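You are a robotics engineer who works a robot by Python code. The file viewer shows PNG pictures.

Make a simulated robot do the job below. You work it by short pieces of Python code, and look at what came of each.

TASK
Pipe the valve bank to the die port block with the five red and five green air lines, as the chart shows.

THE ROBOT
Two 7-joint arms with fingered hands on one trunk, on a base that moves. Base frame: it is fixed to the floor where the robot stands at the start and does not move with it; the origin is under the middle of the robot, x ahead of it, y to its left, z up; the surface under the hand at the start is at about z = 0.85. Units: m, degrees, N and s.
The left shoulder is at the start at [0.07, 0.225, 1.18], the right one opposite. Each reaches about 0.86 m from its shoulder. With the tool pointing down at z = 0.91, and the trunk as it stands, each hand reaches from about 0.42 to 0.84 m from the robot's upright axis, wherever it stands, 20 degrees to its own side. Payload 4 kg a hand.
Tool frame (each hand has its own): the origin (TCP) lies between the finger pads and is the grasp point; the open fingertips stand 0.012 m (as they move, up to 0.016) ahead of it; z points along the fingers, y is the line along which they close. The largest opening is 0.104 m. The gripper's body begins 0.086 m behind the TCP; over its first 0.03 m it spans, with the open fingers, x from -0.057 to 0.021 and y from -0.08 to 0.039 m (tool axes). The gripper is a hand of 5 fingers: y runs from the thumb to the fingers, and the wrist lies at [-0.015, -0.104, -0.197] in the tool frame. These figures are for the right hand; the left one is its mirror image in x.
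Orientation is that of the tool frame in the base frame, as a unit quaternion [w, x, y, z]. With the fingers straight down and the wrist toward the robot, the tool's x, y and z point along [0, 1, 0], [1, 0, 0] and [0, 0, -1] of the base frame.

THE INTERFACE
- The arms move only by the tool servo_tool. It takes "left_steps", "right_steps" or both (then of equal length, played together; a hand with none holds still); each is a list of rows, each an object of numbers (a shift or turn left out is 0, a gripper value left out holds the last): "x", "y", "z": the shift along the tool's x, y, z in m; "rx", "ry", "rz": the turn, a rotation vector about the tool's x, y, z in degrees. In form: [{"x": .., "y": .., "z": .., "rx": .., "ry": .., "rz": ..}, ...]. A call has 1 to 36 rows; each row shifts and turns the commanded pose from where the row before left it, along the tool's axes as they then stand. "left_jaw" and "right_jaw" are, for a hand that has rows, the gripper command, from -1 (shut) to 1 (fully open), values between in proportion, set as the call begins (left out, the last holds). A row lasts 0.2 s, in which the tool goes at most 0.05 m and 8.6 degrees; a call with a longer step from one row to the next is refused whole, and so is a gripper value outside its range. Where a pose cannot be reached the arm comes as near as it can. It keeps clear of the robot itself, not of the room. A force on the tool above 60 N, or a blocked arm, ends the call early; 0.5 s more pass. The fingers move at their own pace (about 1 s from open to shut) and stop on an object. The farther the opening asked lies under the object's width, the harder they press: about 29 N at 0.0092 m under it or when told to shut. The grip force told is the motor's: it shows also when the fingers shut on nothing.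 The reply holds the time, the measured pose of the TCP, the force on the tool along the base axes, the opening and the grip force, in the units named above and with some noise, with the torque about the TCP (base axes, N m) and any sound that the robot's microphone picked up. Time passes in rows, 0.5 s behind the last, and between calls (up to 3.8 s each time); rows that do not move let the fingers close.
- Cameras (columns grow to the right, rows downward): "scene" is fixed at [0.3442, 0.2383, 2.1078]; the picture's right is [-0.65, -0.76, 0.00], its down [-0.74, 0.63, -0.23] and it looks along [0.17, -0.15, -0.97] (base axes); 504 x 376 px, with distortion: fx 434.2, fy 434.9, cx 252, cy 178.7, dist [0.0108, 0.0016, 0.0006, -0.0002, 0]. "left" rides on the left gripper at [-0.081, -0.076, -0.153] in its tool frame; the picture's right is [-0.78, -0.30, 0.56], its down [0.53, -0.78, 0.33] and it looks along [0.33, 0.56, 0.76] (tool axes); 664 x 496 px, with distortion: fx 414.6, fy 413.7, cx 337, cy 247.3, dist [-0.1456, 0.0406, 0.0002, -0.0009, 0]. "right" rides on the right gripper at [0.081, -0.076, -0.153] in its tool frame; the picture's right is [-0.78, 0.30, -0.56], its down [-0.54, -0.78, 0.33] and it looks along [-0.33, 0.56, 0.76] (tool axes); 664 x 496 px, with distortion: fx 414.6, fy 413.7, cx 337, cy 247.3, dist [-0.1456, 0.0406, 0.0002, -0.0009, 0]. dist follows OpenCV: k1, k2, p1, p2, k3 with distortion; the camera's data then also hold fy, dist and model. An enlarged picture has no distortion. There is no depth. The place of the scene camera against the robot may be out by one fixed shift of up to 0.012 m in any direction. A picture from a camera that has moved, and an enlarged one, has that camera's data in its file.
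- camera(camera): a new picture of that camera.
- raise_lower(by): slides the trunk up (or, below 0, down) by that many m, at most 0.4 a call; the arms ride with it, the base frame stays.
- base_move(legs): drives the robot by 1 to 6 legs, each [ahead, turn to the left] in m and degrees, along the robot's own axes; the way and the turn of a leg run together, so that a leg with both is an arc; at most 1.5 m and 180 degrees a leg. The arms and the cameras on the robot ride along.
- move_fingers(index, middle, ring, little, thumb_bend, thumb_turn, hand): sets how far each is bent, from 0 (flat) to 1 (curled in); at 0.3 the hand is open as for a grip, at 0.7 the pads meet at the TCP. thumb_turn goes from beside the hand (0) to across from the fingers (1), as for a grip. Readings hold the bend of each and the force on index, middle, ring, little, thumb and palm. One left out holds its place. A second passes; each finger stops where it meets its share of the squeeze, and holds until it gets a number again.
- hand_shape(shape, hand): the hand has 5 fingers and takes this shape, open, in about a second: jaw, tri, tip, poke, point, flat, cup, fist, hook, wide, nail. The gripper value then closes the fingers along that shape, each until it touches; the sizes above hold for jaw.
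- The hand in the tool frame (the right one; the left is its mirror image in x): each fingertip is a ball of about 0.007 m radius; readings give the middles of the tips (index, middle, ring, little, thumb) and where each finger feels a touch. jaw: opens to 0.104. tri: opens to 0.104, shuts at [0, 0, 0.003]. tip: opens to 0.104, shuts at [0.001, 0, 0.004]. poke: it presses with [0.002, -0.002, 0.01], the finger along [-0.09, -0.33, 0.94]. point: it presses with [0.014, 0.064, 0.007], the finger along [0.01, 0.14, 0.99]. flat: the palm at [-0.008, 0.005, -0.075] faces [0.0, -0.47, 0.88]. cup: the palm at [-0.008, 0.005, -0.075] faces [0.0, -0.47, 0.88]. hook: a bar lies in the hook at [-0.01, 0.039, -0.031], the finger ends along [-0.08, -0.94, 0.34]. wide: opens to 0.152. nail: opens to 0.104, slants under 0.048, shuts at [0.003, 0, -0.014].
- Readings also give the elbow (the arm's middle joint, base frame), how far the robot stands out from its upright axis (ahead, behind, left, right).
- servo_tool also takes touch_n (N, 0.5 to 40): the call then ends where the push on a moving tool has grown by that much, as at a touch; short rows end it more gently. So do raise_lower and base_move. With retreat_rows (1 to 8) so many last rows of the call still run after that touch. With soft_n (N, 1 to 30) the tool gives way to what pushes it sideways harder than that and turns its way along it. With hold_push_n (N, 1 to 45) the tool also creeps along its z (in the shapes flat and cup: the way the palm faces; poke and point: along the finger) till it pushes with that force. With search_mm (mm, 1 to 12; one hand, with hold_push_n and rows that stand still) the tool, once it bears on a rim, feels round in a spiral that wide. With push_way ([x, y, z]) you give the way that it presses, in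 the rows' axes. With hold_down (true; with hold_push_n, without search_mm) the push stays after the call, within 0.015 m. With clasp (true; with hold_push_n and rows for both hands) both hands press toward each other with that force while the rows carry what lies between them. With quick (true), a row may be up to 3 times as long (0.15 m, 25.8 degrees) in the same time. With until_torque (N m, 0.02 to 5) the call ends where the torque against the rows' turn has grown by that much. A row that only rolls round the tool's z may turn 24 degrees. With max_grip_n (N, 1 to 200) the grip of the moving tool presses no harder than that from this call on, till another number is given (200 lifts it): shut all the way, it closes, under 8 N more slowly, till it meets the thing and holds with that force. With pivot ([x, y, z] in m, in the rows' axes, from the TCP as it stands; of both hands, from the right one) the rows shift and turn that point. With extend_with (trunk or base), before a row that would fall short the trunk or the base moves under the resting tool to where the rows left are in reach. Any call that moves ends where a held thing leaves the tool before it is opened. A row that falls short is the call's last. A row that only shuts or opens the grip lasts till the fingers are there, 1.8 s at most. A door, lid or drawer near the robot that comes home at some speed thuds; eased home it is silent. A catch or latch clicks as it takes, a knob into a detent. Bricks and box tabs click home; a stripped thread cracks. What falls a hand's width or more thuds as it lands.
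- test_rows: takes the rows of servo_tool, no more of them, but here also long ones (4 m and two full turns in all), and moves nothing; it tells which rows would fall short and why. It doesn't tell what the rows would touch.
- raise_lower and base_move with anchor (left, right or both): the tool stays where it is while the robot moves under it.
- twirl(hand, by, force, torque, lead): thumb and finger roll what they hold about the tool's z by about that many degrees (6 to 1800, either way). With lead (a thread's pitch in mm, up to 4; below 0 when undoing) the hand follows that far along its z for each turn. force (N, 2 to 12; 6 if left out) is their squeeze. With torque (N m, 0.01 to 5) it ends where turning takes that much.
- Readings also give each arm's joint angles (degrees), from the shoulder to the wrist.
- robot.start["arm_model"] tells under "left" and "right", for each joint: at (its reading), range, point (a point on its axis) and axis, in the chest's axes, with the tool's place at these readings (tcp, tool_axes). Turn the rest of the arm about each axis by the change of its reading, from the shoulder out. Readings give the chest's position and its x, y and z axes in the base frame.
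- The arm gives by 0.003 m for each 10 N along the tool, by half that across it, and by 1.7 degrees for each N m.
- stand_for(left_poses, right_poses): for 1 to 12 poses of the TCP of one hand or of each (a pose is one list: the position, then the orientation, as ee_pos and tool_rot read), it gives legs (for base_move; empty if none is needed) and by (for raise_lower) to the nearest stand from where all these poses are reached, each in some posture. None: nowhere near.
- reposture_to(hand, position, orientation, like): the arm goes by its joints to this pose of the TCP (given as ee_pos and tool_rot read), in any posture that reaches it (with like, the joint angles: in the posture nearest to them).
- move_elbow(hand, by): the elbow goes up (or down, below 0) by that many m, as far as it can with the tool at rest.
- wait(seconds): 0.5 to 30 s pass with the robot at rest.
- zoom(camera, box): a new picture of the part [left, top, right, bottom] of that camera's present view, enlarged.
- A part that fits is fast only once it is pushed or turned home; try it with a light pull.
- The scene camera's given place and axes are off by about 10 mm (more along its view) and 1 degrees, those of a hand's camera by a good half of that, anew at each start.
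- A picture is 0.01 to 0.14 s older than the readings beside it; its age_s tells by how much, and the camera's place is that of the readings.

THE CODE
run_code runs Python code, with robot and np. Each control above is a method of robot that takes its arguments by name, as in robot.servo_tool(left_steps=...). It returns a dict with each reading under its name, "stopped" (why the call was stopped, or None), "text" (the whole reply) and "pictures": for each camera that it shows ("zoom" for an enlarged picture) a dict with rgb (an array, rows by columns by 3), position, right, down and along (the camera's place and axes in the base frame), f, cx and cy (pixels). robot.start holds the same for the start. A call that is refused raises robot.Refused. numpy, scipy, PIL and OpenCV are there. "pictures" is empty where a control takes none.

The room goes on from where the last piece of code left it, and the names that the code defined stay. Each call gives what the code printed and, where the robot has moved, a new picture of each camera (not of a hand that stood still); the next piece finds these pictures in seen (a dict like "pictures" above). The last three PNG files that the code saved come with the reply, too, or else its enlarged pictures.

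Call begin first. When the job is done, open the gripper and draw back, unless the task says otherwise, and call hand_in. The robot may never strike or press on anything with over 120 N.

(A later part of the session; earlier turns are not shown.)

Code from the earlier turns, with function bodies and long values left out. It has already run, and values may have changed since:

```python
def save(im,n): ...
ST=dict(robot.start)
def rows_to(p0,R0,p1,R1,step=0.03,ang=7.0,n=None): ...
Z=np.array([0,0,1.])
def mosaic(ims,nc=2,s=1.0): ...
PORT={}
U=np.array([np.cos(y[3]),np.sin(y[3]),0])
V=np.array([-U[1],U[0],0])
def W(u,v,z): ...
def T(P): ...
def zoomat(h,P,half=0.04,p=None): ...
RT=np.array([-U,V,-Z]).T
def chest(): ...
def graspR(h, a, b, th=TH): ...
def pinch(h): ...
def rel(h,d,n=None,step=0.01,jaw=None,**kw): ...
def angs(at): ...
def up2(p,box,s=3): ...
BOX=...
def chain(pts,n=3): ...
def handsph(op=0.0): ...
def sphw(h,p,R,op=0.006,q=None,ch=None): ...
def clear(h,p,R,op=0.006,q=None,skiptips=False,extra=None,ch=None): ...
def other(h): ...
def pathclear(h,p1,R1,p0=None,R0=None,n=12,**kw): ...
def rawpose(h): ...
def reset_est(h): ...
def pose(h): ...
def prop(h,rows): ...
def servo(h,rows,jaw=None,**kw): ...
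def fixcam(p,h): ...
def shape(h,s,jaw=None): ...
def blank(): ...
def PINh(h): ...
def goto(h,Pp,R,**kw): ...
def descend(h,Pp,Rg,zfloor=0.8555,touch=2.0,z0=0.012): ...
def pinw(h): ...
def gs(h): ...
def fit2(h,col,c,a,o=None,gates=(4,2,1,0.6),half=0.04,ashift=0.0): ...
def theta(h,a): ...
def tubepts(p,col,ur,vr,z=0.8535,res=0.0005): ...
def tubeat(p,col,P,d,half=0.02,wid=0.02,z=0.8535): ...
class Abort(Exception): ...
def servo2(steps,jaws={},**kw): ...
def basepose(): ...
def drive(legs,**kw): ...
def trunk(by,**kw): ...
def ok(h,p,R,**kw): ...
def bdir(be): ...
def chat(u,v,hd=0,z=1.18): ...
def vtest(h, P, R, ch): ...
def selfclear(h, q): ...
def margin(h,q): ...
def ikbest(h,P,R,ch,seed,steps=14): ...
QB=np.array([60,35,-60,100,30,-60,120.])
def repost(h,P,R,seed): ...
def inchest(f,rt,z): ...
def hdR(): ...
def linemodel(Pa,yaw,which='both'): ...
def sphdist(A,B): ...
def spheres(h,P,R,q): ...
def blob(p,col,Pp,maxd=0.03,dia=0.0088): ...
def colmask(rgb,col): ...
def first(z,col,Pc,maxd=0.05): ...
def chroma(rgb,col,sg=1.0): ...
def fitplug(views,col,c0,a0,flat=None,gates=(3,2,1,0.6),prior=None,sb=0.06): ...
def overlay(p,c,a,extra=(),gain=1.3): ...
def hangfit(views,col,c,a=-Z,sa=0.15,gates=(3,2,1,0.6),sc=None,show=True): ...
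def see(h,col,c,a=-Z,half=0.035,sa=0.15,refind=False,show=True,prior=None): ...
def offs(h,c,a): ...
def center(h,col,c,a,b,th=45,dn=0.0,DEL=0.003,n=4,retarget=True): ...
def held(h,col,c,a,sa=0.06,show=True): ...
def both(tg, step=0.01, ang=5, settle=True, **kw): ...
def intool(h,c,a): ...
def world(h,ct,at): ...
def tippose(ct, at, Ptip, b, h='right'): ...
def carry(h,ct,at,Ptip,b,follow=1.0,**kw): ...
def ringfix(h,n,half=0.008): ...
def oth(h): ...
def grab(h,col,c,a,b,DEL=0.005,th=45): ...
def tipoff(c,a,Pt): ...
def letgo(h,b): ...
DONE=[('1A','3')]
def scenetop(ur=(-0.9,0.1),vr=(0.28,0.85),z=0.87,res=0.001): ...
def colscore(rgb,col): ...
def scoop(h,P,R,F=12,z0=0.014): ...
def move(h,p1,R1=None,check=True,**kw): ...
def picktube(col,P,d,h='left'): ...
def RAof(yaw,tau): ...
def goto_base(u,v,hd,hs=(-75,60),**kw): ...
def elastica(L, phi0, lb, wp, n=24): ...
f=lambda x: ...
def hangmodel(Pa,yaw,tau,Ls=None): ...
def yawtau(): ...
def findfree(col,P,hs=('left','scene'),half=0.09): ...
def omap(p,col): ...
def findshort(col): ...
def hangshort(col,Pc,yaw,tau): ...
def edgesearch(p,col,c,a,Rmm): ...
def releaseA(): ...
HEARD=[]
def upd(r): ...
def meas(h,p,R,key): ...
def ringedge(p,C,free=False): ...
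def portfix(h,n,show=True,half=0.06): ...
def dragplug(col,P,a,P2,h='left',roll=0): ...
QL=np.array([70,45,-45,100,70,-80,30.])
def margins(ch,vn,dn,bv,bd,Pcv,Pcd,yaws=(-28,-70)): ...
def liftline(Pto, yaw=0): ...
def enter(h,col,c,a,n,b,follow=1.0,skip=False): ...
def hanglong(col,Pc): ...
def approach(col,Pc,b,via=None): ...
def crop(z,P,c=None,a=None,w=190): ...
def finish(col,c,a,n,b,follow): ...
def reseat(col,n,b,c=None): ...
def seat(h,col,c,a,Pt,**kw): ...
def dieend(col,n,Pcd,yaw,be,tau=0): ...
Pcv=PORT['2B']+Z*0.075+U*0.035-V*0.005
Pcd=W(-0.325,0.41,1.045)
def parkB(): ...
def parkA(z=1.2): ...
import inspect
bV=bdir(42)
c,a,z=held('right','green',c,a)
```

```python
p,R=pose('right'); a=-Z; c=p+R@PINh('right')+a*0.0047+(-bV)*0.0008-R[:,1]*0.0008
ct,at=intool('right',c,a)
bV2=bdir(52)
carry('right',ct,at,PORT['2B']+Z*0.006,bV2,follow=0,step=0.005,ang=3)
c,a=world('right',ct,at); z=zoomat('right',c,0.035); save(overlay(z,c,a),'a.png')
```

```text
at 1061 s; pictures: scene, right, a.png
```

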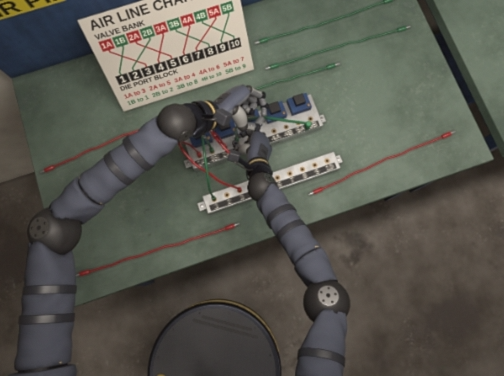

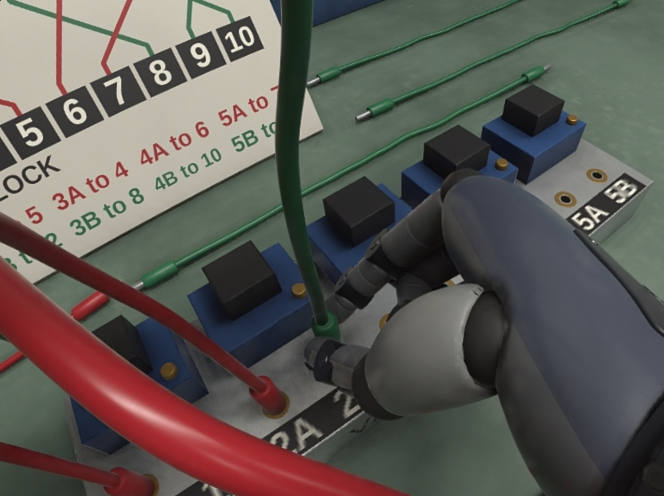

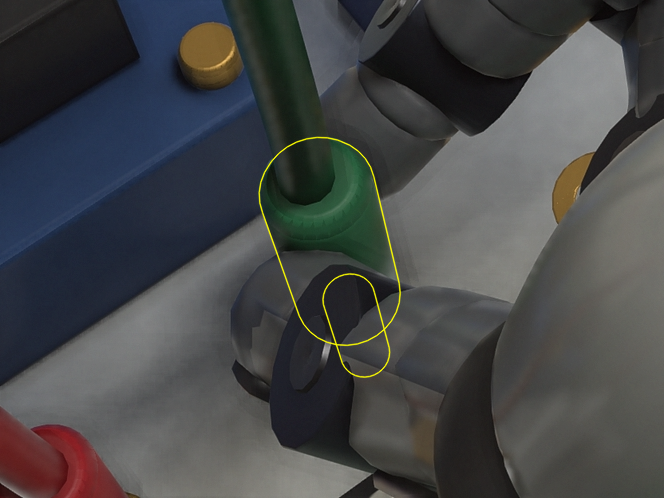

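```python
c,a,z=held('right','green',c,a)
c,a,Pt,z=enter('right','green',c,a,'2B',bV2,follow=1.0,skip=True)
seat('right','green',c,a,Pt,follow=1.0); letgo('right',bV2)
z=zoomat('right',PORT['2B']+Z*0.012,0.05); save(crop(z,PORT['2B']+Z*0.01),'a.png')
print(HEARD[-3:])
```

```text
held t 1061.4 w 0.0052 F 5.9 offs [ 0.83 -0.74  5.12] th 41.4 a [-0.006  0.011 -1.   ] 0.04 [26] [[0.0009, 0.0093, 0.0042], [-0.0007, -0.0123, 0.0028]]
rings [('2A', 176, [0.7, -0.0])]
 aim [-0.2 -0.   3.9] ring True th 41.3 [ 0.9 -0.7  5.1]
touch
tip-port [-0.8 -0.2 -4.6] [ 0.   -0.01 -1.  ] [0.3, -0.5, 1.0]
  >> heard: snap
push [(5.0, 0.6), (6.4, 1.1), (9.5, 1.5), (11.5, 1.2), (12.6, 1.0), (12.3, 0.7), (13.2, 0.5)] snap True pinch z 0.9073
pull [(2.4, 0.3), (0.9, 1.2), (-0.2, 1.1), (0.3, 0.5), (-0.1, 1.1), (-1.5, 0.5)] pinch z 0.9083
last push -0.1
[(889.4, 'snap'), (936.2, 'snap'), (1072.4, 'snap')]
at 1086 s; pictures: scene, right, left, a.png
```

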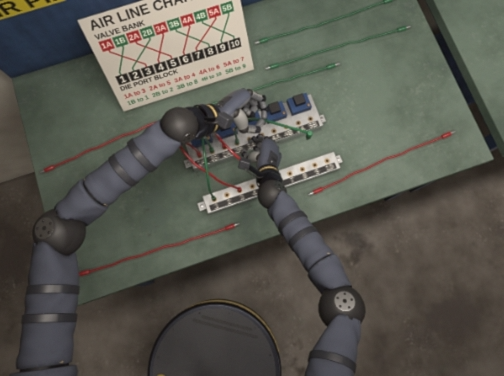

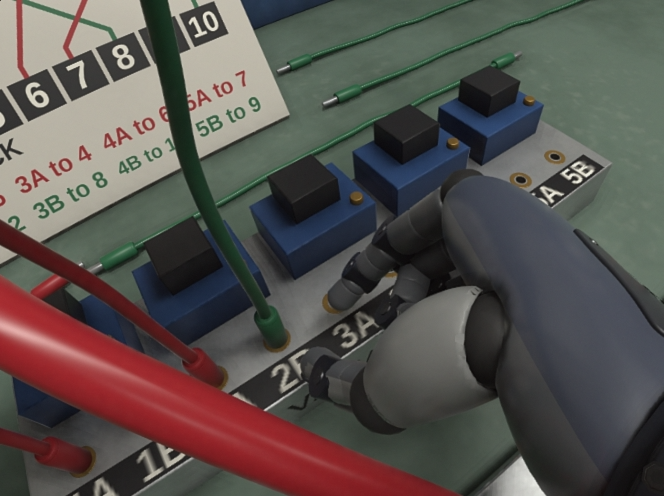

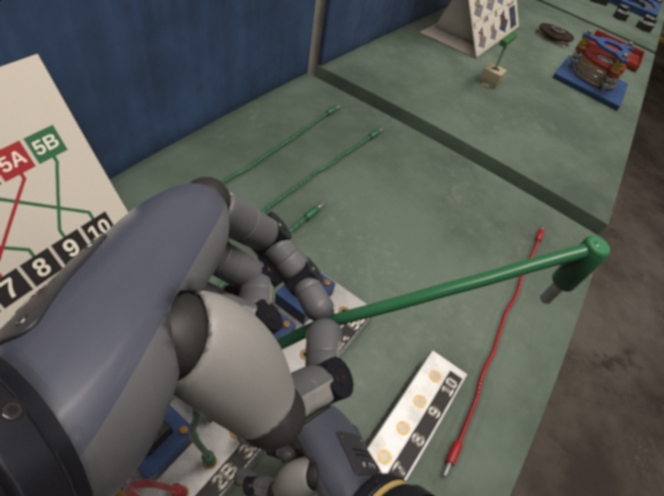

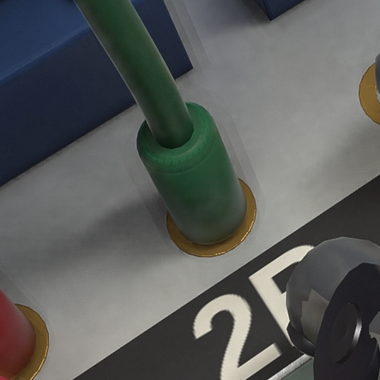

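```python
rel('right',bV*0.03+U*0.04+Z*0.01,step=0.015); rel('right',bV*0.03+Z*0.06+U*0.02,step=0.02); DONE.append('2B')
b44=bdir(44); RB=graspR('right',-Z,b44,45)
Pw=Pcd+b44*0.16+Z*0.01
goto('right',Pw+U*0.07,RB,jaw=-0.55); goto('right',Pw,RB,jaw=-0.55)
c=hangshort('green',Pcd,-85,0)
c,a,z=approach('green',c,b44)
```

```text
A [-0.334  0.517  1.09 ] (0.1841, 'itip', 'coil1', 1.0)
short at [-0.353  0.409  1.045] model [-0.326  0.409  1.046]
see [-0.3493  0.4099  1.0202] [-0.008  0.01  -1.   ] med 0.04 [-0.01] [60]
at 1100 s; pictures: scene, right, left, a.png
```

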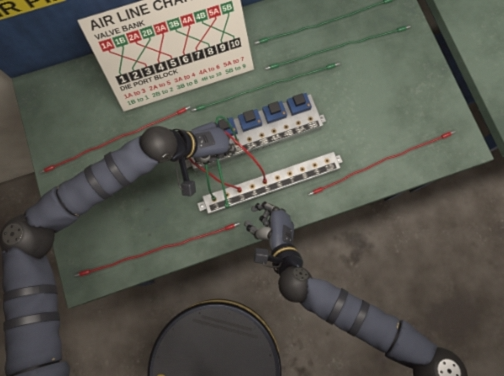

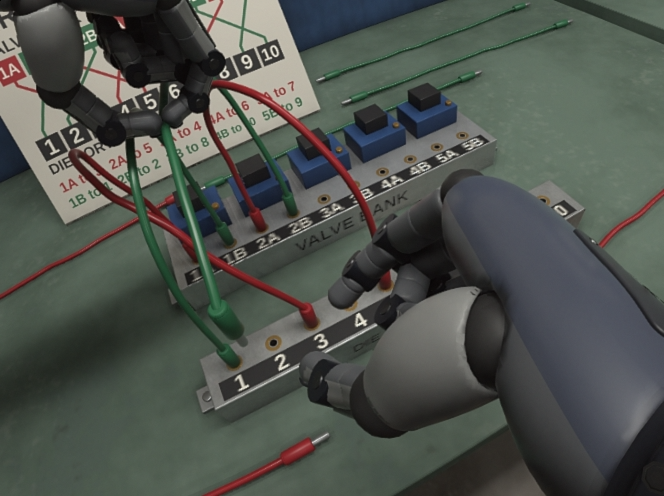

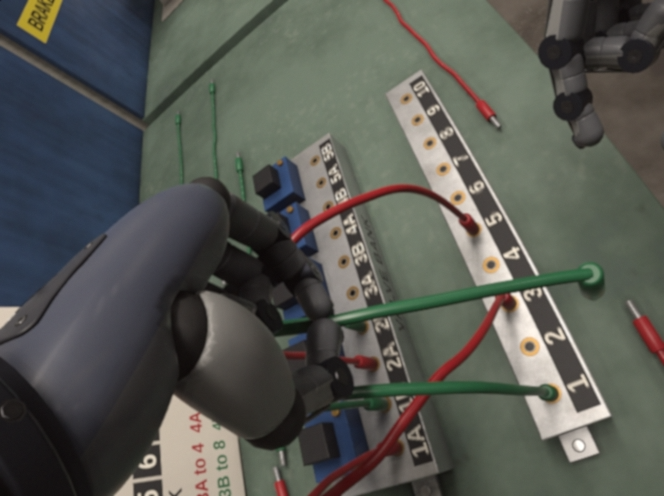

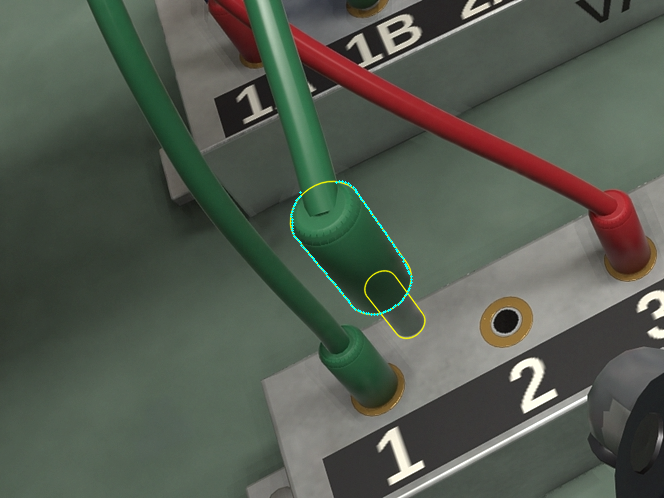

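```python
def grab(h,col,c,a,b,DEL=0.005,th=45):
    R=graspR(h,a,b,th); nn=np.cross(R[:,1],a); nn*=np.sign(nn@R[:,2])
    goto(h,c-a*DEL-nn*0.028,R,step=0.015,jaw=-0.55)
    c,a,z=see(h,col,c,a,refind=True,sa=0.3)
    if z['info'][0]>0.08 or z['info'][2][0]<30: save(overlay(z,c,a),'a.png'); raise Abort('bad fit')
    for tr in range(3):
        c,a,z=center(h,col,c,a,b,th,dn=0.0001,DEL=DEL)
        if z['info'][0]>0.08 or z['info'][2][0]<25: save(overlay(z,c,a),'a.png'); raise Abort('bad fit')
        servo(h,[{}]*5,jaw=-1,max_grip_n=3); servo(h,[{}]*3,jaw=-1,max_grip_n=6)
        c,a,z=held(h,col,c,a)
        t=[x for x in (ST[h+'_touch'] or []) if x]
        if len(t)<2 or z['info'][0]>0.1: gs(h); save(overlay(z,c,a),'a.png'); raise Abort('bad grip')
        if abs(offs(h,c,a)[0])<=1.4: return c,a,z
        servo(h,[{}]*4,jaw=-0.55); upd(robot.wait(seconds=1)); c,a,z=see(h,col,c,a,sa=0.3)
    raise Abort('bad grip')
c,a,z=grab('right','green',c,a,b44,DEL=0.0065); save(crop(z,c,c,a),'a.png')
bD=bdir(90); ct,at=intool('right',c,a); p1,R1=tippose(ct,at,PORT['2']+Z*0.01,bD)
if not ok('right',p1,R1): raise Abort('die pose')
releaseA()
c,a,z=held('right','green',c,a); ct,at=intool('right',c,a)
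carry('right',ct,at,PORT['2']+bD*0.03+Z*0.04,bD,follow=0,step=0.02,ang=6)
c,a,z=held('right','green',*world('right',ct,at)); save(overlay(z,c,a),'b.png')
```

```text
see [-0.3481  0.4092  1.0214] [ 0.     0.026 -1.   ] med 0.04 [-0.01] [57]
offs [-0.41 -1.01  6.  ] (0.027417355613422408, [-0.0], [48])
offs [-0.04 -0.64  6.12] (0.029068425909554902, [-0.0], [49])
held t 1105.9 w 0.0053 F 6.1 offs [ 0.19 -0.22  5.56] th 45.6 a [ 0.005  0.016 -1.   ] 0.03 [30] [[0.0008, 0.0104, 0.0049], [0.0006, -0.0126, 0.0029]]
held t 1110.2 w 0.006 F 6.0 offs [-0.19 -0.67  4.76] th 45.6 a [ 0.001  0.013 -1.   ] 0.05 [30] [[0.0011, 0.009, 0.0038], [0.0002, -0.0129, 0.0029]]
held t 1112.3 w 0.0065 F 6.0 offs [-0.18 -1.12  4.94] th 45.8 a [ 0.004 -0.007 -1.   ] 0.02 [31] [[0.0011, 0.009, 0.0038], [0.0002, -0.0129, 0.0029]]
at 1112 s; pictures: scene, right, left, a.png, b.png
```

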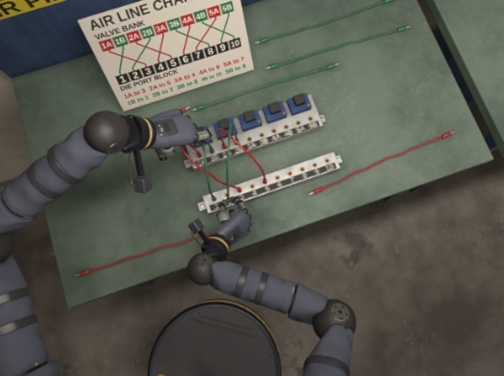

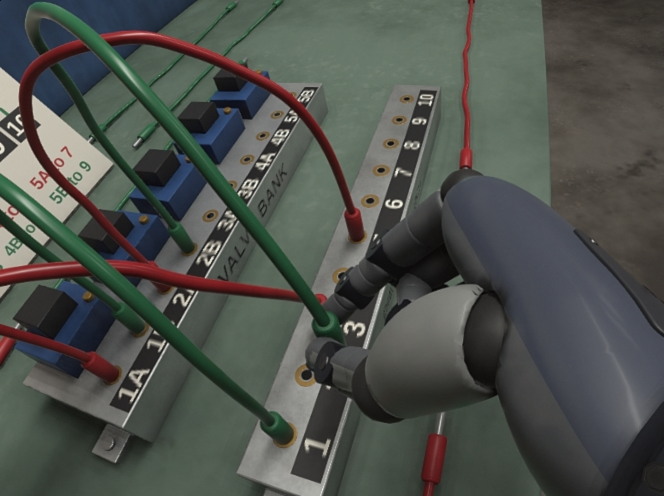

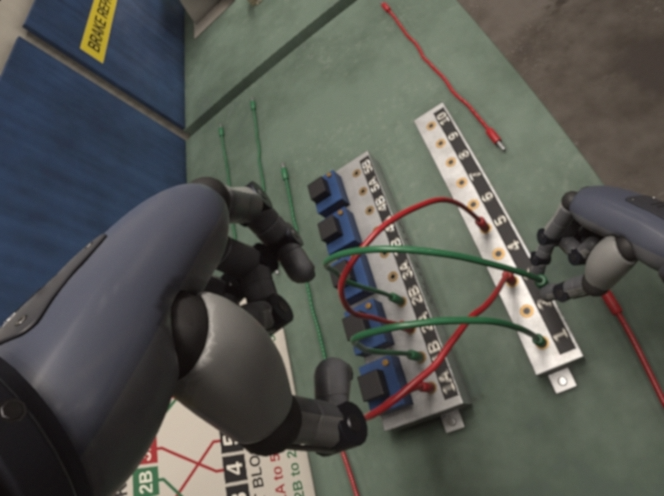

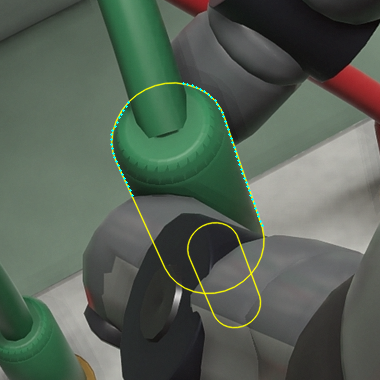

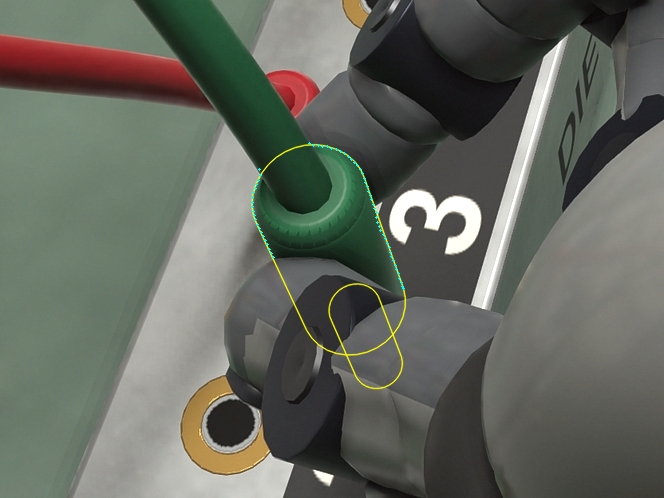

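```python
finish('green',c,a,'2',bD,0)
rel('right',bD*0.06+Z*0.05,step=0.02); DONE.append('2'); print(HEARD[-3:])
```

```text
held t 1113.5 w 0.0065 F 5.6 offs [-0.17 -1.09  5.23] th 45.7 a [ 0.003  0.001 -1.   ] 0.03 [30] [[0.0011, 0.009, 0.0038], [0.0002, -0.0129, 0.0029]]
rings [('2', 160, [0.1, -0.1])]
 aim [1.8 0.9 4.1] ring True th 45.1 [-0.1 -1.   5.3]
 aim [-0.  -0.8  3.3] ring False th 46.0 [-0.1 -1.   5.5]
touch
tip-port [-0.3  2.3 -0.7] [-0.    0.01 -1.  ] [0.1, 0.1, 1.6]
 aim [-0.3  3.   4.1] ring False th 44.1 [ 0.6 -1.   5.3]
 aim [-0.1 -2.5  2.5] ring False th 46.5 [-0.2 -1.3  5.1]
touch
tip-port [ 0.5 -0.9 -5. ] [-0.   -0.02 -1.  ] [0.1, 1.1, 0.1]
  >> heard: snap
push [(3.6, 0.4), (6.4, 1.0), (10.3, 1.2), (11.5, 1.3), (10.3, 0.8), (11.7, 1.2)] snap True pinch z 0.9076
pull [(1.5, 2.6), (-0.3, 2.2), (-0.2, 0.6), (-0.7, 1.1), (-4.3, 0.8)] pinch z 0.9102
last push 1.6
[(936.2, 'snap'), (1072.4, 'snap'), (1126.7, 'snap')]
at 1141 s; pictures: scene, right, a.png
```

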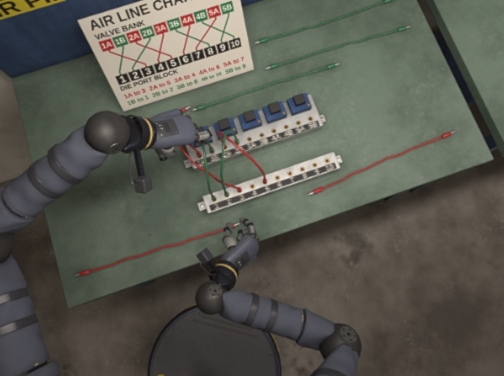

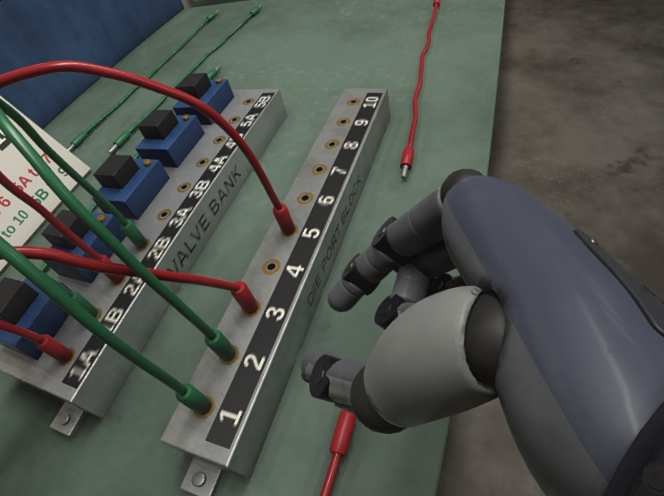

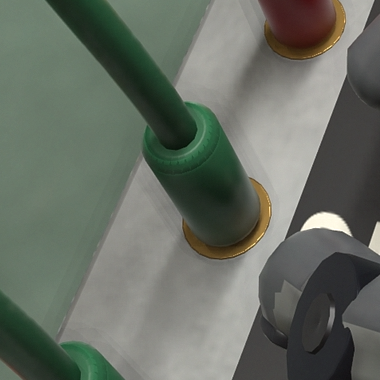

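```python
def _seat(h,col,c,a,Pt,follow=1.0,fmax=21,steps=(0.005,0.005,0.004)):
    servo(h,[{}]*2,jaw=-1,max_grip_n=12); servo(h,[{}]*2,jaw=-1,max_grip_n=20)
    snap=False; log=[]; p0,R0=pose(h); o=oth(h); F=[np.array(ST.get(h+'_mean force') or ST[h+'_ft_force'])]
    def dz(d,fl=0,step=0.003,hold=2,k=0.00035):
        f=F[0]*[1,1,0]; n=np.linalg.norm(f); lat=f*k if n>0.7 else 0*f
        if np.linalg.norm(lat)>0.0015: lat*=0.0015/np.linalg.norm(lat)
        st={h:rows_to(p0,R0,p0+Z*d+lat,R0,step)+[{}]*hold}
        if fl: po,Ro=pose(o); st[o]=rows_to(po,Ro,po+Z*d*fl,Ro,n=len(st[h]))
        r=servo2(st); reset_est(h); F[0]=np.array(r.get(h+'_mean force') or ST[h+'_ft_force'])
        log.append((round(float(F[0][2]),1),round(float(np.hypot(*F[0][:2])),1))); return r
    for k in range(12):
        r=dz(-(steps[k] if k<len(steps) else 0.002),follow if k<len(steps) else 0)
        if 'snap' in str(r.get('heard')): snap=True; break
        if log[-1][0]>fmax: break
    if snap: dz(-0.002)
    print('push',log,'snap',snap,'pinch z',round(pinw(h)[2],4))
    if not snap: gs(h); raise Abort('no snap')
    log=[]; n0=len(HEARD)
    for k in range(14):
        fz=F[0][2]; dz(max(0.0006,min(0.008,fz*0.0007)),0,0.004,hold=3)
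        if log[-1][0]<-0.6: break
    print('pull',log,'pinch z',round(pinw(h)[2],4))
    ok_=log[-1][0]<-0.6 and len(HEARD)==n0; dz(-0.002)
    if not ok_: raise Abort('does not hold')
def setline(vn,dn):
    global Pcv,Pcd
    Pcv=PORT[vn]+Z*0.085+U*0.035-V*0.005; Pcd=PORT[dn]+Z*0.15+U*0.015-V*0.05
setline('3A','4')
for u in (-0.60,-0.56,-0.52,-0.48):
    for hd in (-27,-33):
        for zc in (1.27,1.31):
            print(u,hd,zc,margins(chat(u,-0.07,hd,zc),'3A','4',48,90,Pcv,Pcd,(-36,-85)))
parkB(); parkA()
print(ST['right_joint angles'],ST['left_joint angles'])
```

```text
-0.6 -27 1.27 [ 39  46  31  32  24 -99 -99  33]
-0.6 -27 1.31 [ 35  43  33  32  28 -99 -99  33]
-0.6 -33 1.27 [ 27  34  36  33  25  23 -99  44]
-0.6 -33 1.31 [ 21  31  39  30  29  25 -99  44]
-0.56 -27 1.27 [ 37  44  28  27  20  21 -99  41]
-0.56 -27 1.31 [ 34  42  30  28  25  23 -99  41]
-0.56 -33 1.27 [ 26  34  33  29  19  35 -99  51]
-0.56 -33 1.31 [22 31 36 25 23 36 25 51]
-0.52 -27 1.27 [ 35  42  25  23  15  32 -99  48]
-0.52 -27 1.31 [32 40 28 25 19 33 23 48]
-0.52 -33 1.27 [25 32 31 24 15 43 32 58]
-0.52 -33 1.31 [21 30 33 23 19 44 37 58]
-0.48 -27 1.27 [32 39 24 19 10 40 30 55]
-0.48 -27 1.31 [29 37 27 20 13 41 34 55]
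-0.48 -33 1.27 [22 30 29 20 11 51 42 56]
-0.48 -33 1.31 [19 28 32 17 15 52 45 56]
right hand would fall short: row 6 (row 6: joint 4 at its end (1 is at the shoulder); short by 0.05 m and 4.0 degrees; another posture of the arm reaches the last pose; with extend_with the robot looks for a place from which the rows are in reach)
Traceback (most recent call last):
  File "code116", line 34, in <module>
    parkB(); parkA()
    ~~~~~^^
  File "code99", line 5, in parkB
    R=hdR()@graspR('right',-Z,bdir(25),45); goto('right',inchest(0.45,0.30,max(1.16,ST['chest position'][2]-0.08)),R,jaw=-0.55)
                                            ~~~~^^^^^^^^^^^^^^^^^^^^^^^^^^^^^^^^^^^^^^^^^^^^^^^^^^^^^^^^^^^^^^^^^^^^^^^^^^^^^^^
  File "code30", line 7, in goto
    def goto(h,Pp,R,**kw): return move(h,np.array(Pp)-R@PINh(h),R,**kw)
                                  ~~~~^^^^^^^^^^^^^^^^^^^^^^^^^^^^^^^^^
  File "code73", line 6, in move
    if not ok(h,P,R): raise Abort('unreachable')
                      ^^^^^^^^^^^^^^^^^^^^^^^^^^
Abort: unreachable
at 1141 s; pictures: scene
```

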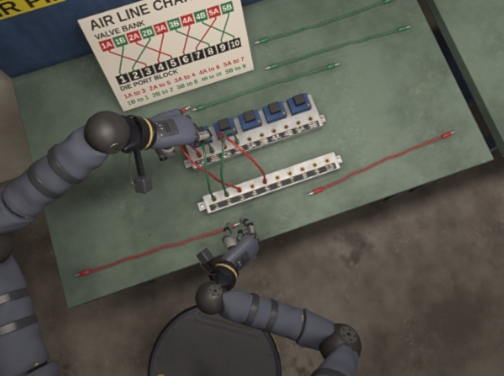

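```python
print(T(pinw('right')),ST['right_joint angles'])
_parkB0=parkB
def parkB():
    p=T(pinw('right'))
    if p[2]<1.1 and p[1]>0.25:
        goto('right',W(p[0]+0.10,min(p[1],0.37),1.04),graspR('right',-Z,bdir(50),45),jaw=-0.55)
    R=hdR()@graspR('right',-Z,bdir(25),45); goto('right',inchest(0.50,0.30,max(1.14,ST['chest position'][2]-0.13)),R,jaw=-0.55)
parkB(); print(T(pinw('right')),ST['right_joint angles'])
print(T(pinw('left')))
rel('left',Z*0.02-U*0.08,step=0.03)
parkA(); print(T(pinw('left')),ST['left_joint angles'])
```

```text
[-0.3415  0.3671  0.9698] [43.6, 14.6, -80.2, 109.7, -12.1, -103.4, 146.6]
[-0.0902  0.1819  1.1535] [64.8, 92.5, -65.4, 127.9, 66.2, -37.1, 88.9]
[-0.3927  0.5184  1.2208]
[-0.4896  0.4444  1.199 ] [99.7, 53.8, -81.8, 123.4, 68.6, -87.3, 68.9]
at 1148 s; pictures: scene, right, left
```

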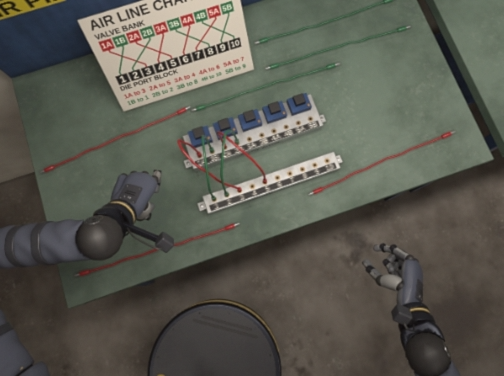

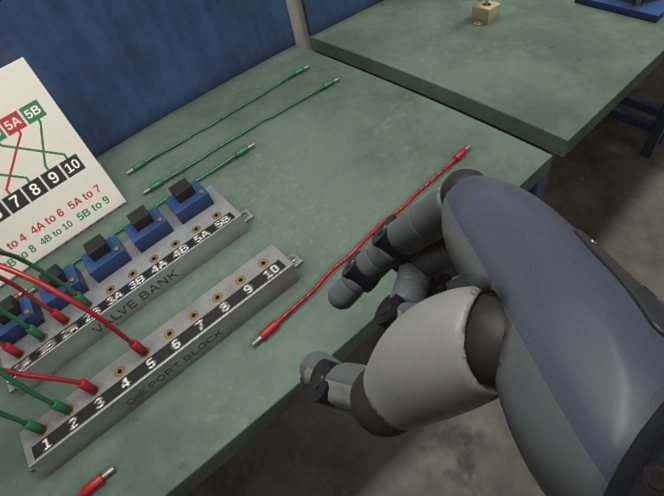

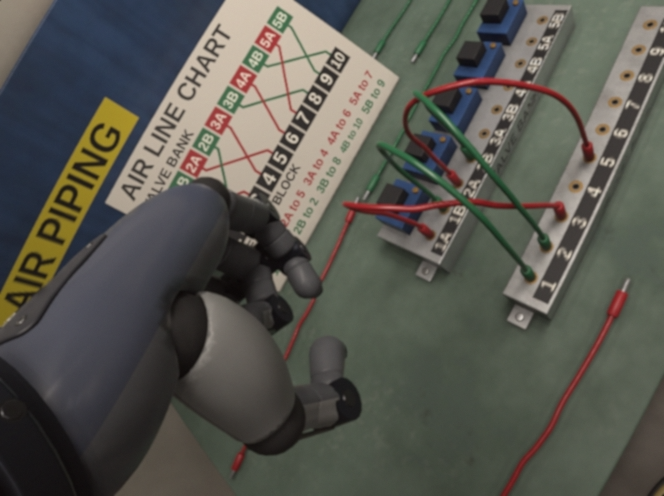

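```python
def pickmargin(u,v,hd,zc,P,d):
    Rg=graspR('left',-np.array(d),Z,90)
    return [round(ikbest('left',P+Z*dz-Rg@PINh('left'),Rg,chat(u,v,hd,zc),QL,steps=8)[1]) for dz in (0,0.12)]
P1=W(-0.52,0.745,0.8535); d1=U*0.995+V*0.1
for (u,v,hd) in ((-0.612,-0.072,-33),(-0.57,-0.01,-33),(-0.52,-0.07,-30),(-0.52,-0.01,-10),(-0.52,-0.01,-30)):
    print(u,v,hd,[pickmargin(u,v,hd,zc,P1,d1) for zc in (1.05,1.12,1.2)])
Rg=graspR('left',-d1,Z,90); print(clear('left',P1+Z*0.004-Rg@PINh('left'),Rg,skiptips=True,op=0.02))
print(BOX)
```

```text
-0.612 -0.072 -33 [[46, 40], [50, 44], [45, 49]]
-0.57 -0.01 -33 [[42, 35], [45, 40], [51, 44]]
-0.52 -0.07 -30 [[48, 41], [52, 46], [55, 50]]
-0.52 -0.01 -10 [[41, 39], [40, 40], [36, 40]]
-0.52 -0.01 -30 [[43, 37], [47, 40], [53, 46]]
(-0.0022, 'index', 'table')
{'table': ((-0.86, 1.5), (0.308, 1.05), (0.78, 0.85)), 'die': ((-0.409, -0.008), (0.427, 0.478), (0.85, 0.89)), 'bank': ((-0.409, -0.008), (0.564, 0.672), (0.85, 0.89)), 'blue0': ((np.float64(-0.3904549854180859), np.float64(-0.33045498541808593)), (0.62, 0.668), (0.89, 0.916)), 'coil0': ((np.float64(-0.3744549854180859), np.float64(-0.3464549854180859)), (0.638, 0.666), (0.916, 0.938)), 'blue1': ((np.float64(-0.3144549854180859), np.float64(-0.25445498541808587)), (0.62, 0.668), (0.89, 0.916)), 'coil1': ((np.float64(-0.2984549854180859), np.float64(-0.2704549854180859)), (0.638, 0.666), (0.916, 0.938)), 'blue2': ((np.float64(-0.2384549854180859), np.float64(-0.1784549854180859)), (0.62, 0.668), (0.89, 0.916)), 'coil2': ((np.float64(-0.22245498541808592), np.float64(-0.1944549854180859)), (0.638, 0.666), (0.916, 0.938)), 'blue3': ((np.float64(-0.16245498541808592), np.float64(-0.10245498541808593)), (0.62, 0.668), (0.89, 0.916)), 'coil3': ((np.float64(-0.14645498541808594), np.float64(-0.11845498541808593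)), (0.638, 0.666), (0.916, 0.938)), 'blue4': ((np.float64(-0.08645498541808591), np.float64(-0.026454985418085913)), (0.62, 0.668), (0.89, 0.916)), 'coil4': ((np.float64(-0.07045498541808591), np.float64(-0.042454985418085914)), (0.638, 0.666), (0.916, 0.938)), 'back': ((-0.9, 1.5), (1.02, 1.1), (0.85, 1.6)), 'chart0': ((-0.565, -0.128), (0.812, 1.0), (0.85, 0.905)), 'chart1': ((-0.565, -0.128), (0.8280000000000001, 1.0), (0.85, 0.96)), 'chart2': ((-0.565, -0.128), (0.8440000000000001, 1.0), (0.85, 1.015)), 'chart3': ((-0.565, -0.128), (0.8600000000000001, 1.0), (0.85, 1.07)), 'chart4': ((-0.565, -0.128), (0.8760000000000001, 1.0), (0.85, 1.125)), 'chart5': ((-0.565, -0.128), (0.892, 1.0), (0.85, 1.18))}
at 1148 s; pictures: none, as the robot has not moved
```

```python
trunk(1.19-ST['chest position'][2],anchor='both')
goto('left',W(-0.56,0.60,1.15),RT,jaw=-0.6)
print(pathclear('left',W(-0.545,0.73,1.0)-RT@PINh('left'),RT))
goto('left',W(-0.545,0.73,1.0),RT)
P,d,Rg=picktube('red',P1,d1)
```

```text
(0.0683, 'index', 'chart1', 1.0)
tube [-0.5201  0.7457] [0.984 0.18 ] width 0.0067
clear (-0.0022, 'index', 'table')
touch
down [[-0.5233, 0.7653, 0.8564], [-0.5174, 0.7298, 0.8573]] [-0.4, 0.0, 1.3] [[-0.0062, 0.0129, -0.0065], None, None, None, None]
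left t 1162.3 w 0.0 F 12.0 f [0.1, -0.4, 0.8] touch []
left t 1164.2 w 0.0 F 20.1 f [-0.1, 0.9, 0.2] touch []
at 1164 s; pictures: scene, left, 1738_zoom.png
```

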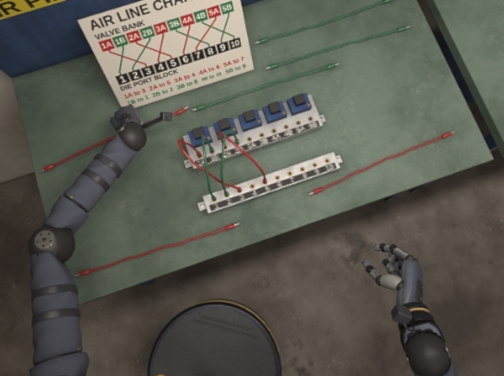

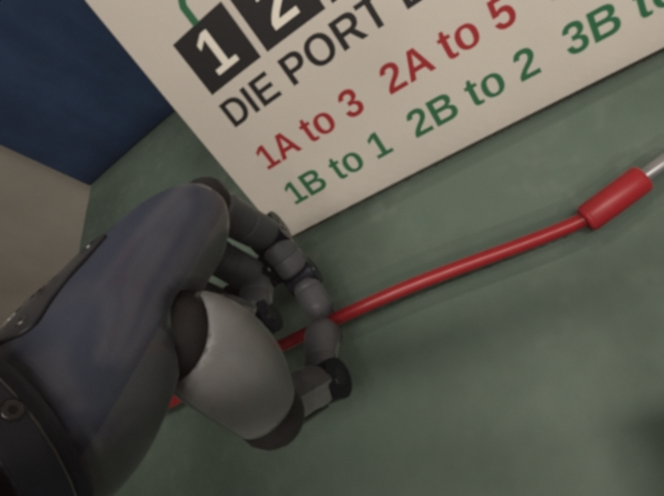

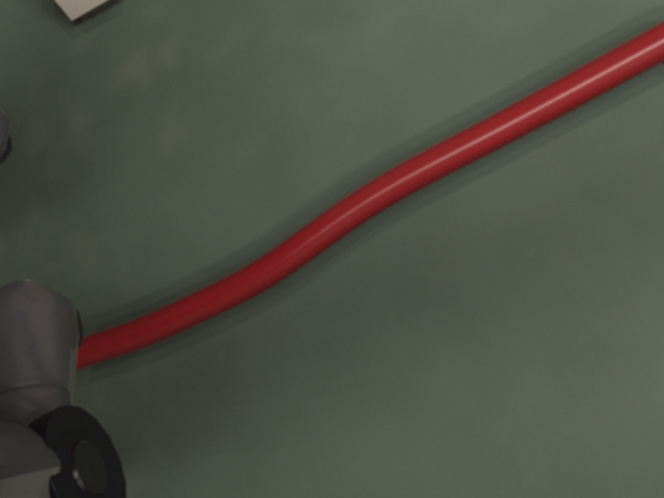

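```python
goto('left',W(-0.55,0.72,1.0),Rg,step=0.015)
goto('left',W(-0.57,0.66,1.16),RAof(-10,5),step=0.02)
trunk(1.31-ST['chest position'][2],anchor='both')
goto('left',W(-0.53,0.50,1.30),RAof(-30,10),step=0.02)
goto('left',W(-0.48,0.46,1.42),RAof(-36,45),step=0.015,ang=4); gs('left')
goto_base(-0.54,-0.07,-31)
print(T(pinw('left')),T(pinw('right')),yawtau(),margins(chest(),'3A','4',48,90,Pcv,Pcd,(-36,-85)))
blank()
```

```text
left t 1180.3 w 0.0 F 20.0 f [-0.3, 0.4, 0.1] touch []
[[0.0, -31.62], [0.11, 0.0], [0.0, 34.0], [-0.05, 0.0]]
base [ -0.539  -0.068 -31.373] 
[-0.4253  0.464   1.4204] [-0.0244  0.2026  1.1532] (np.float64(-33.67138500508464), np.float64(45.06993187094399)) [26 34 32 24 20 37 28 52]
at 1192 s; pictures: scene, right, left
```

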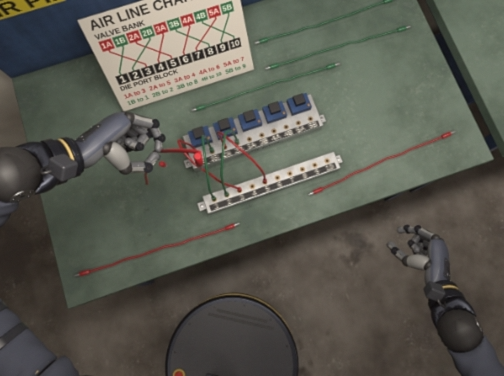

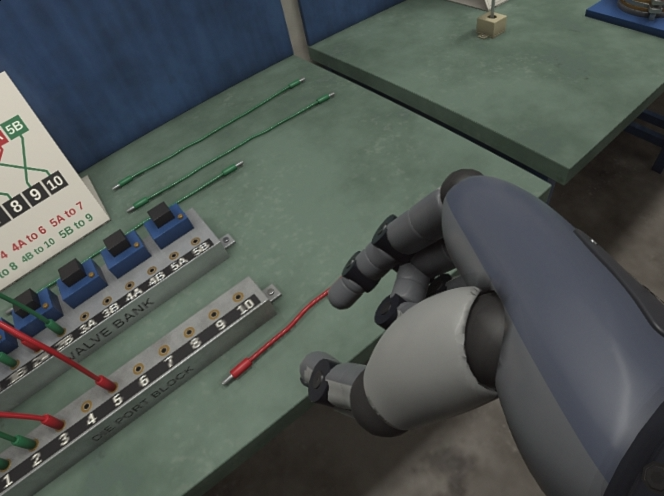

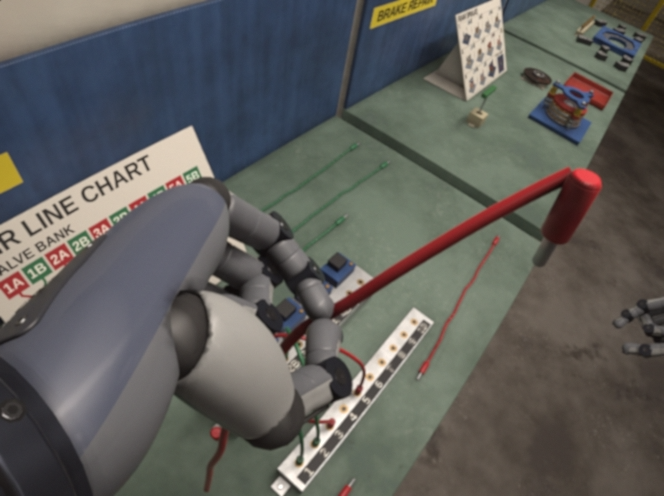

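```python
upd(robot.wait(seconds=3))
yaw,tau=yawtau(); cl,cs,pts=hangmodel(pinw('left'),yaw,tau); print(T(cl),T(cs))
z1=zoomat('left',cl,0.12); z2=zoomat('scene',cl+Z*0.1,0.14)
save(mosaic([overlay(z1,None,None,[cl]),overlay(z2,None,None,[cl])],2,1.0),'a.png')
```

```text
[-0.4987  0.5129  1.1525] [-0.3435  0.4096  1.4608]
at 1198 s; pictures: scene, a.png
```

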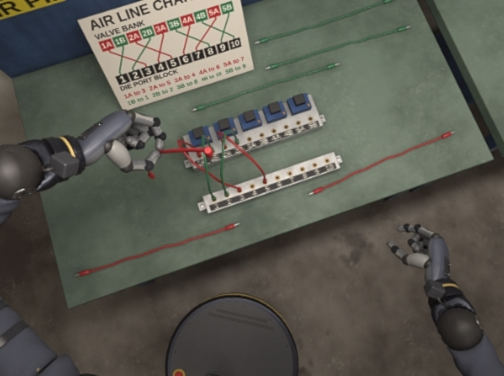

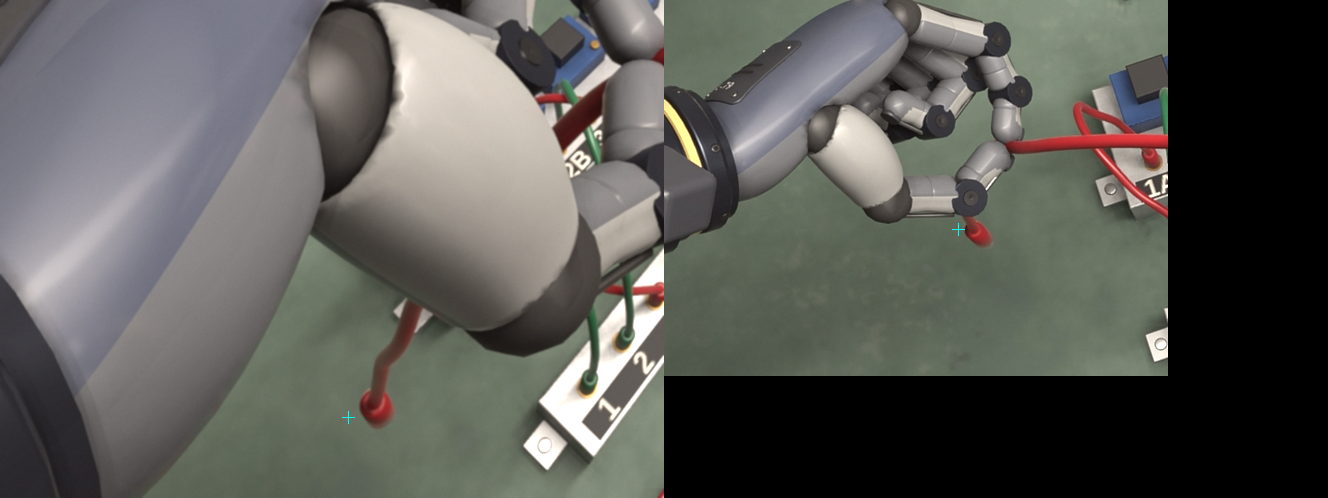

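```python
hanglong('red',Pcv)
bV=bdir(46)
c,a,z=approach('red',Pcv,bV,via=Z*0.02+bV*0.04+U*0.07)
```

```text
long off [-0.064  0.045 -0.272]
see [-0.1858  0.5941  0.9617] [-0.004  0.022 -1.   ] med 0.04 [-0.01] [61]
at 1215 s; pictures: scene, right, left, a.png
```

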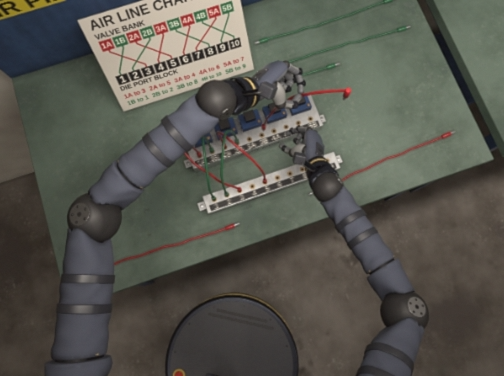

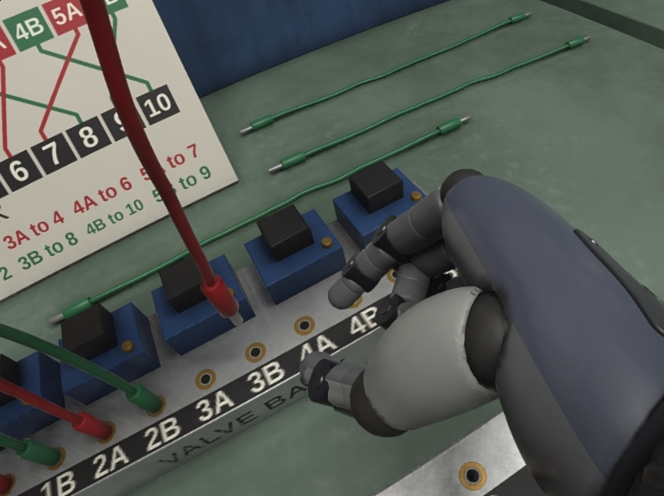

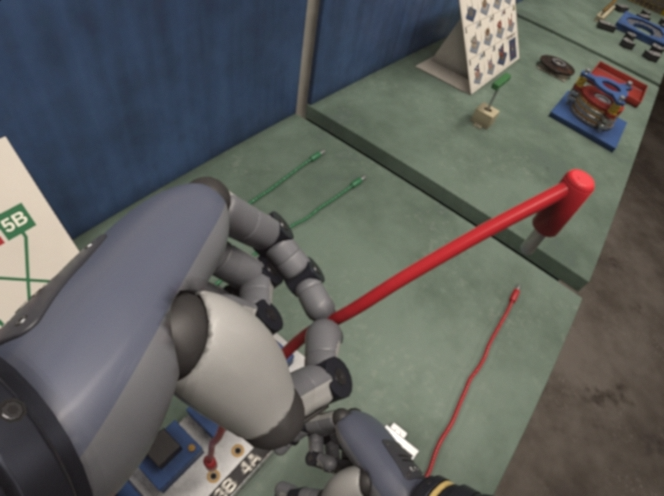

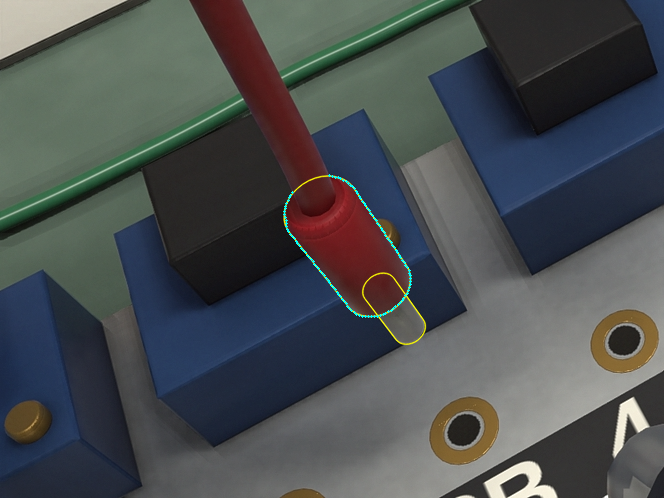

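```python
for be in (42,46,50,54):
    R_=graspR('right',-Z,bdir(be),45); P_=PORT['3A']+Z*0.019-R_@PINh('right')
    print(be,clear('right',P_,R_,op=0.008),clear('right',P_,R_,op=0.018))
c,a,z=grab('right','red',c,a,bV,DEL=0.006)
bV=bdir(50)
finish('red',c,a,'3A',bV,1.0); print(HEARD[-2:])
```

```text
42 (-0.0003, 'index', 'blue2') (-0.0054, 'index', 'blue2')
46 (0.0016, 'index', 'blue2') (-0.0033, 'index', 'blue2')
50 (0.0034, 'index', 'blue2') (-0.0015, 'itip', 'blue2')
54 (0.0054, 'index', 'blue2') (0.0002, 'itip', 'blue2')
see [-0.1854  0.5929  0.9611] [ 0.    0.01 -1.  ] med 0.03 [0.0] [57]
offs [-0.42 -1.52  6.51] (0.03080087579618721, [-0.0], [46])
offs [-0.65 -0.1   5.63] (0.027583078118992785, [-0.0], [45])
offs [-0.59  1.04  5.24] (0.018783759373358622, [0.0], [46])
offs [-0.02  1.34  5.72] (0.01838472779391548, [-0.0], [47])
held t 1221.5 w 0.0062 F 6.4 offs [ 0.53 -1.13  5.13] th 36.4 a [-0.113  0.114 -0.987] 0.04 [29] [[0.0007, 0.0086, 0.0046], [-0.0002, -0.0132, 0.0025]]
held t 1223.3 w 0.0061 F 6.3 offs [ 0.55 -1.18  4.89] th 33.9 a [-0.027  0.034 -0.999] 0.04 [29] [[0.0007, 0.0086, 0.0046], [-0.0002, -0.0132, 0.0025]]
rings [('2B', 184, [1.6, -0.6]), ('3A', 264, [1.7, -0.7]), ('3B', 300, [1.6, -0.5])]
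 aim [1.5 0.  5.4] ring True th 33.0 [ 0.7 -1.   3.9]
 aim [-1.6  0.4  3.5] ring True th 31.3 [ 0.7 -1.1  3.2]
 aim [-0.5  0.4  2.9] ring True th 30.2 [ 0.6 -1.3  3.4]
touch
tip-port [ 0.5 -0.5 -4.3] [ 0.01 -0.01 -1.  ] [0.2, 0.4, 0.5]
  >> heard: snap
push [(4.0, 0.0), (7.9, 2.3), (10.4, 1.7), (11.2, 1.2), (13.3, 0.9), (11.1, 0.5), (13.1, 0.4)] snap True pinch z 0.906
pull [(3.6, 1.4), (0.9, 0.1), (0.1, 0.4), (-0.0, 0.7), (0.3, 1.2), (-0.9, 0.4)] pinch z 0.909
last push 0.4
[(1126.7, 'snap'), (1236.4, 'snap')]
at 1250 s; pictures: scene, right, left, a.png
```

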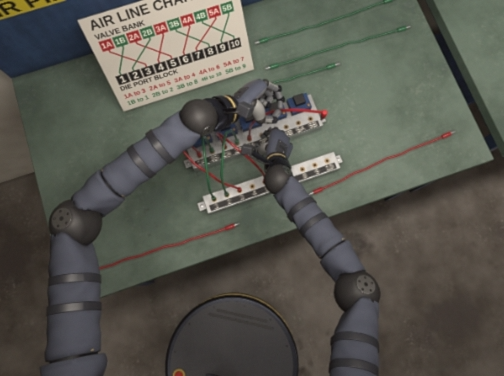

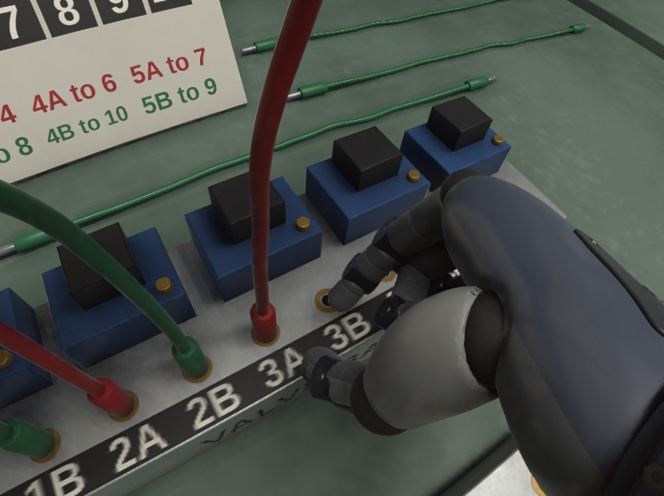

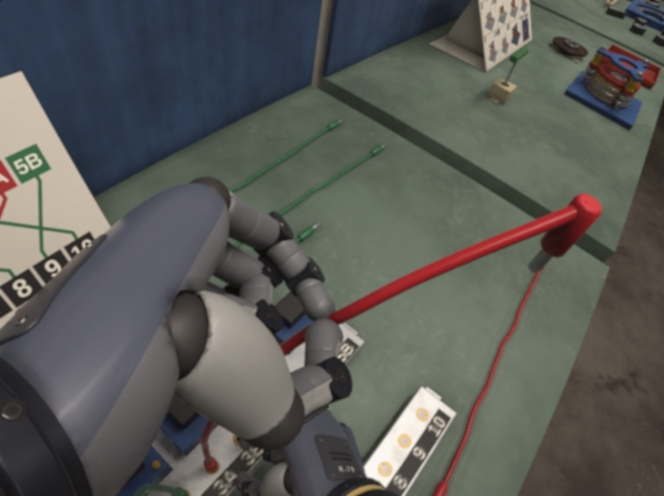

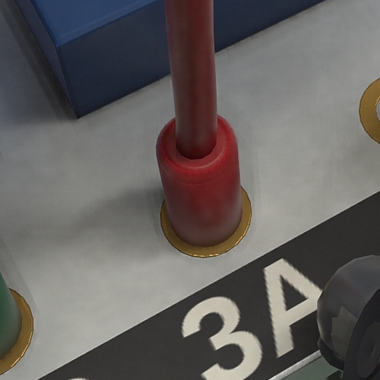

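```python
rel('right',bV*0.03+U*0.04+Z*0.01,step=0.015); rel('right',bV*0.03+Z*0.06+U*0.02,step=0.02); DONE.append('3A')
def diepre(col,Pcd,yaw,tau=0):
    b44=bdir(44); RB=graspR('right',-Z,b44,45)
    Pw=Pcd+b44*0.16+Z*0.01
    goto('right',Pw+U*0.07,RB,jaw=-0.55); goto('right',Pw,RB,jaw=-0.55)
    c=hangshort(col,Pcd,yaw,tau)
    return approach(col,c,b44)
def diego(col,c,a,n,be):
    c,a,z=grab('right',col,c,a,bdir(44),DEL=0.0065)
    bD=bdir(be); ct,at=intool('right',c,a); p1,R1=tippose(ct,at,PORT[n]+Z*0.01,bD)
    if not ok('right',p1,R1): raise Abort('die pose')
    releaseA()
    c,a,z=held('right',col,c,a); ct,at=intool('right',c,a)
    carry('right',ct,at,PORT[n]+bD*0.03+Z*0.04,bD,follow=0,step=0.02,ang=6)
    c,a,z=held('right',col,*world('right',ct,at)); save(overlay(z,c,a),'b.png')
    return c,a,bD
c,a,z=diepre('red',Pcd+Z*0.01+U*0.01,-85)
```

```text
A [-0.25   0.517  1.095] (0.1875, 'itip', 'coil2', 1.0)
short at [-0.232  0.398  1.05 ] model [-0.242  0.41   1.05 ]
see [-0.2413  0.4025  1.0605] [-0.005  0.012 -1.   ] med 0.05 [-0.01] [64]
at 1264 s; pictures: scene, right, left, a.png
```

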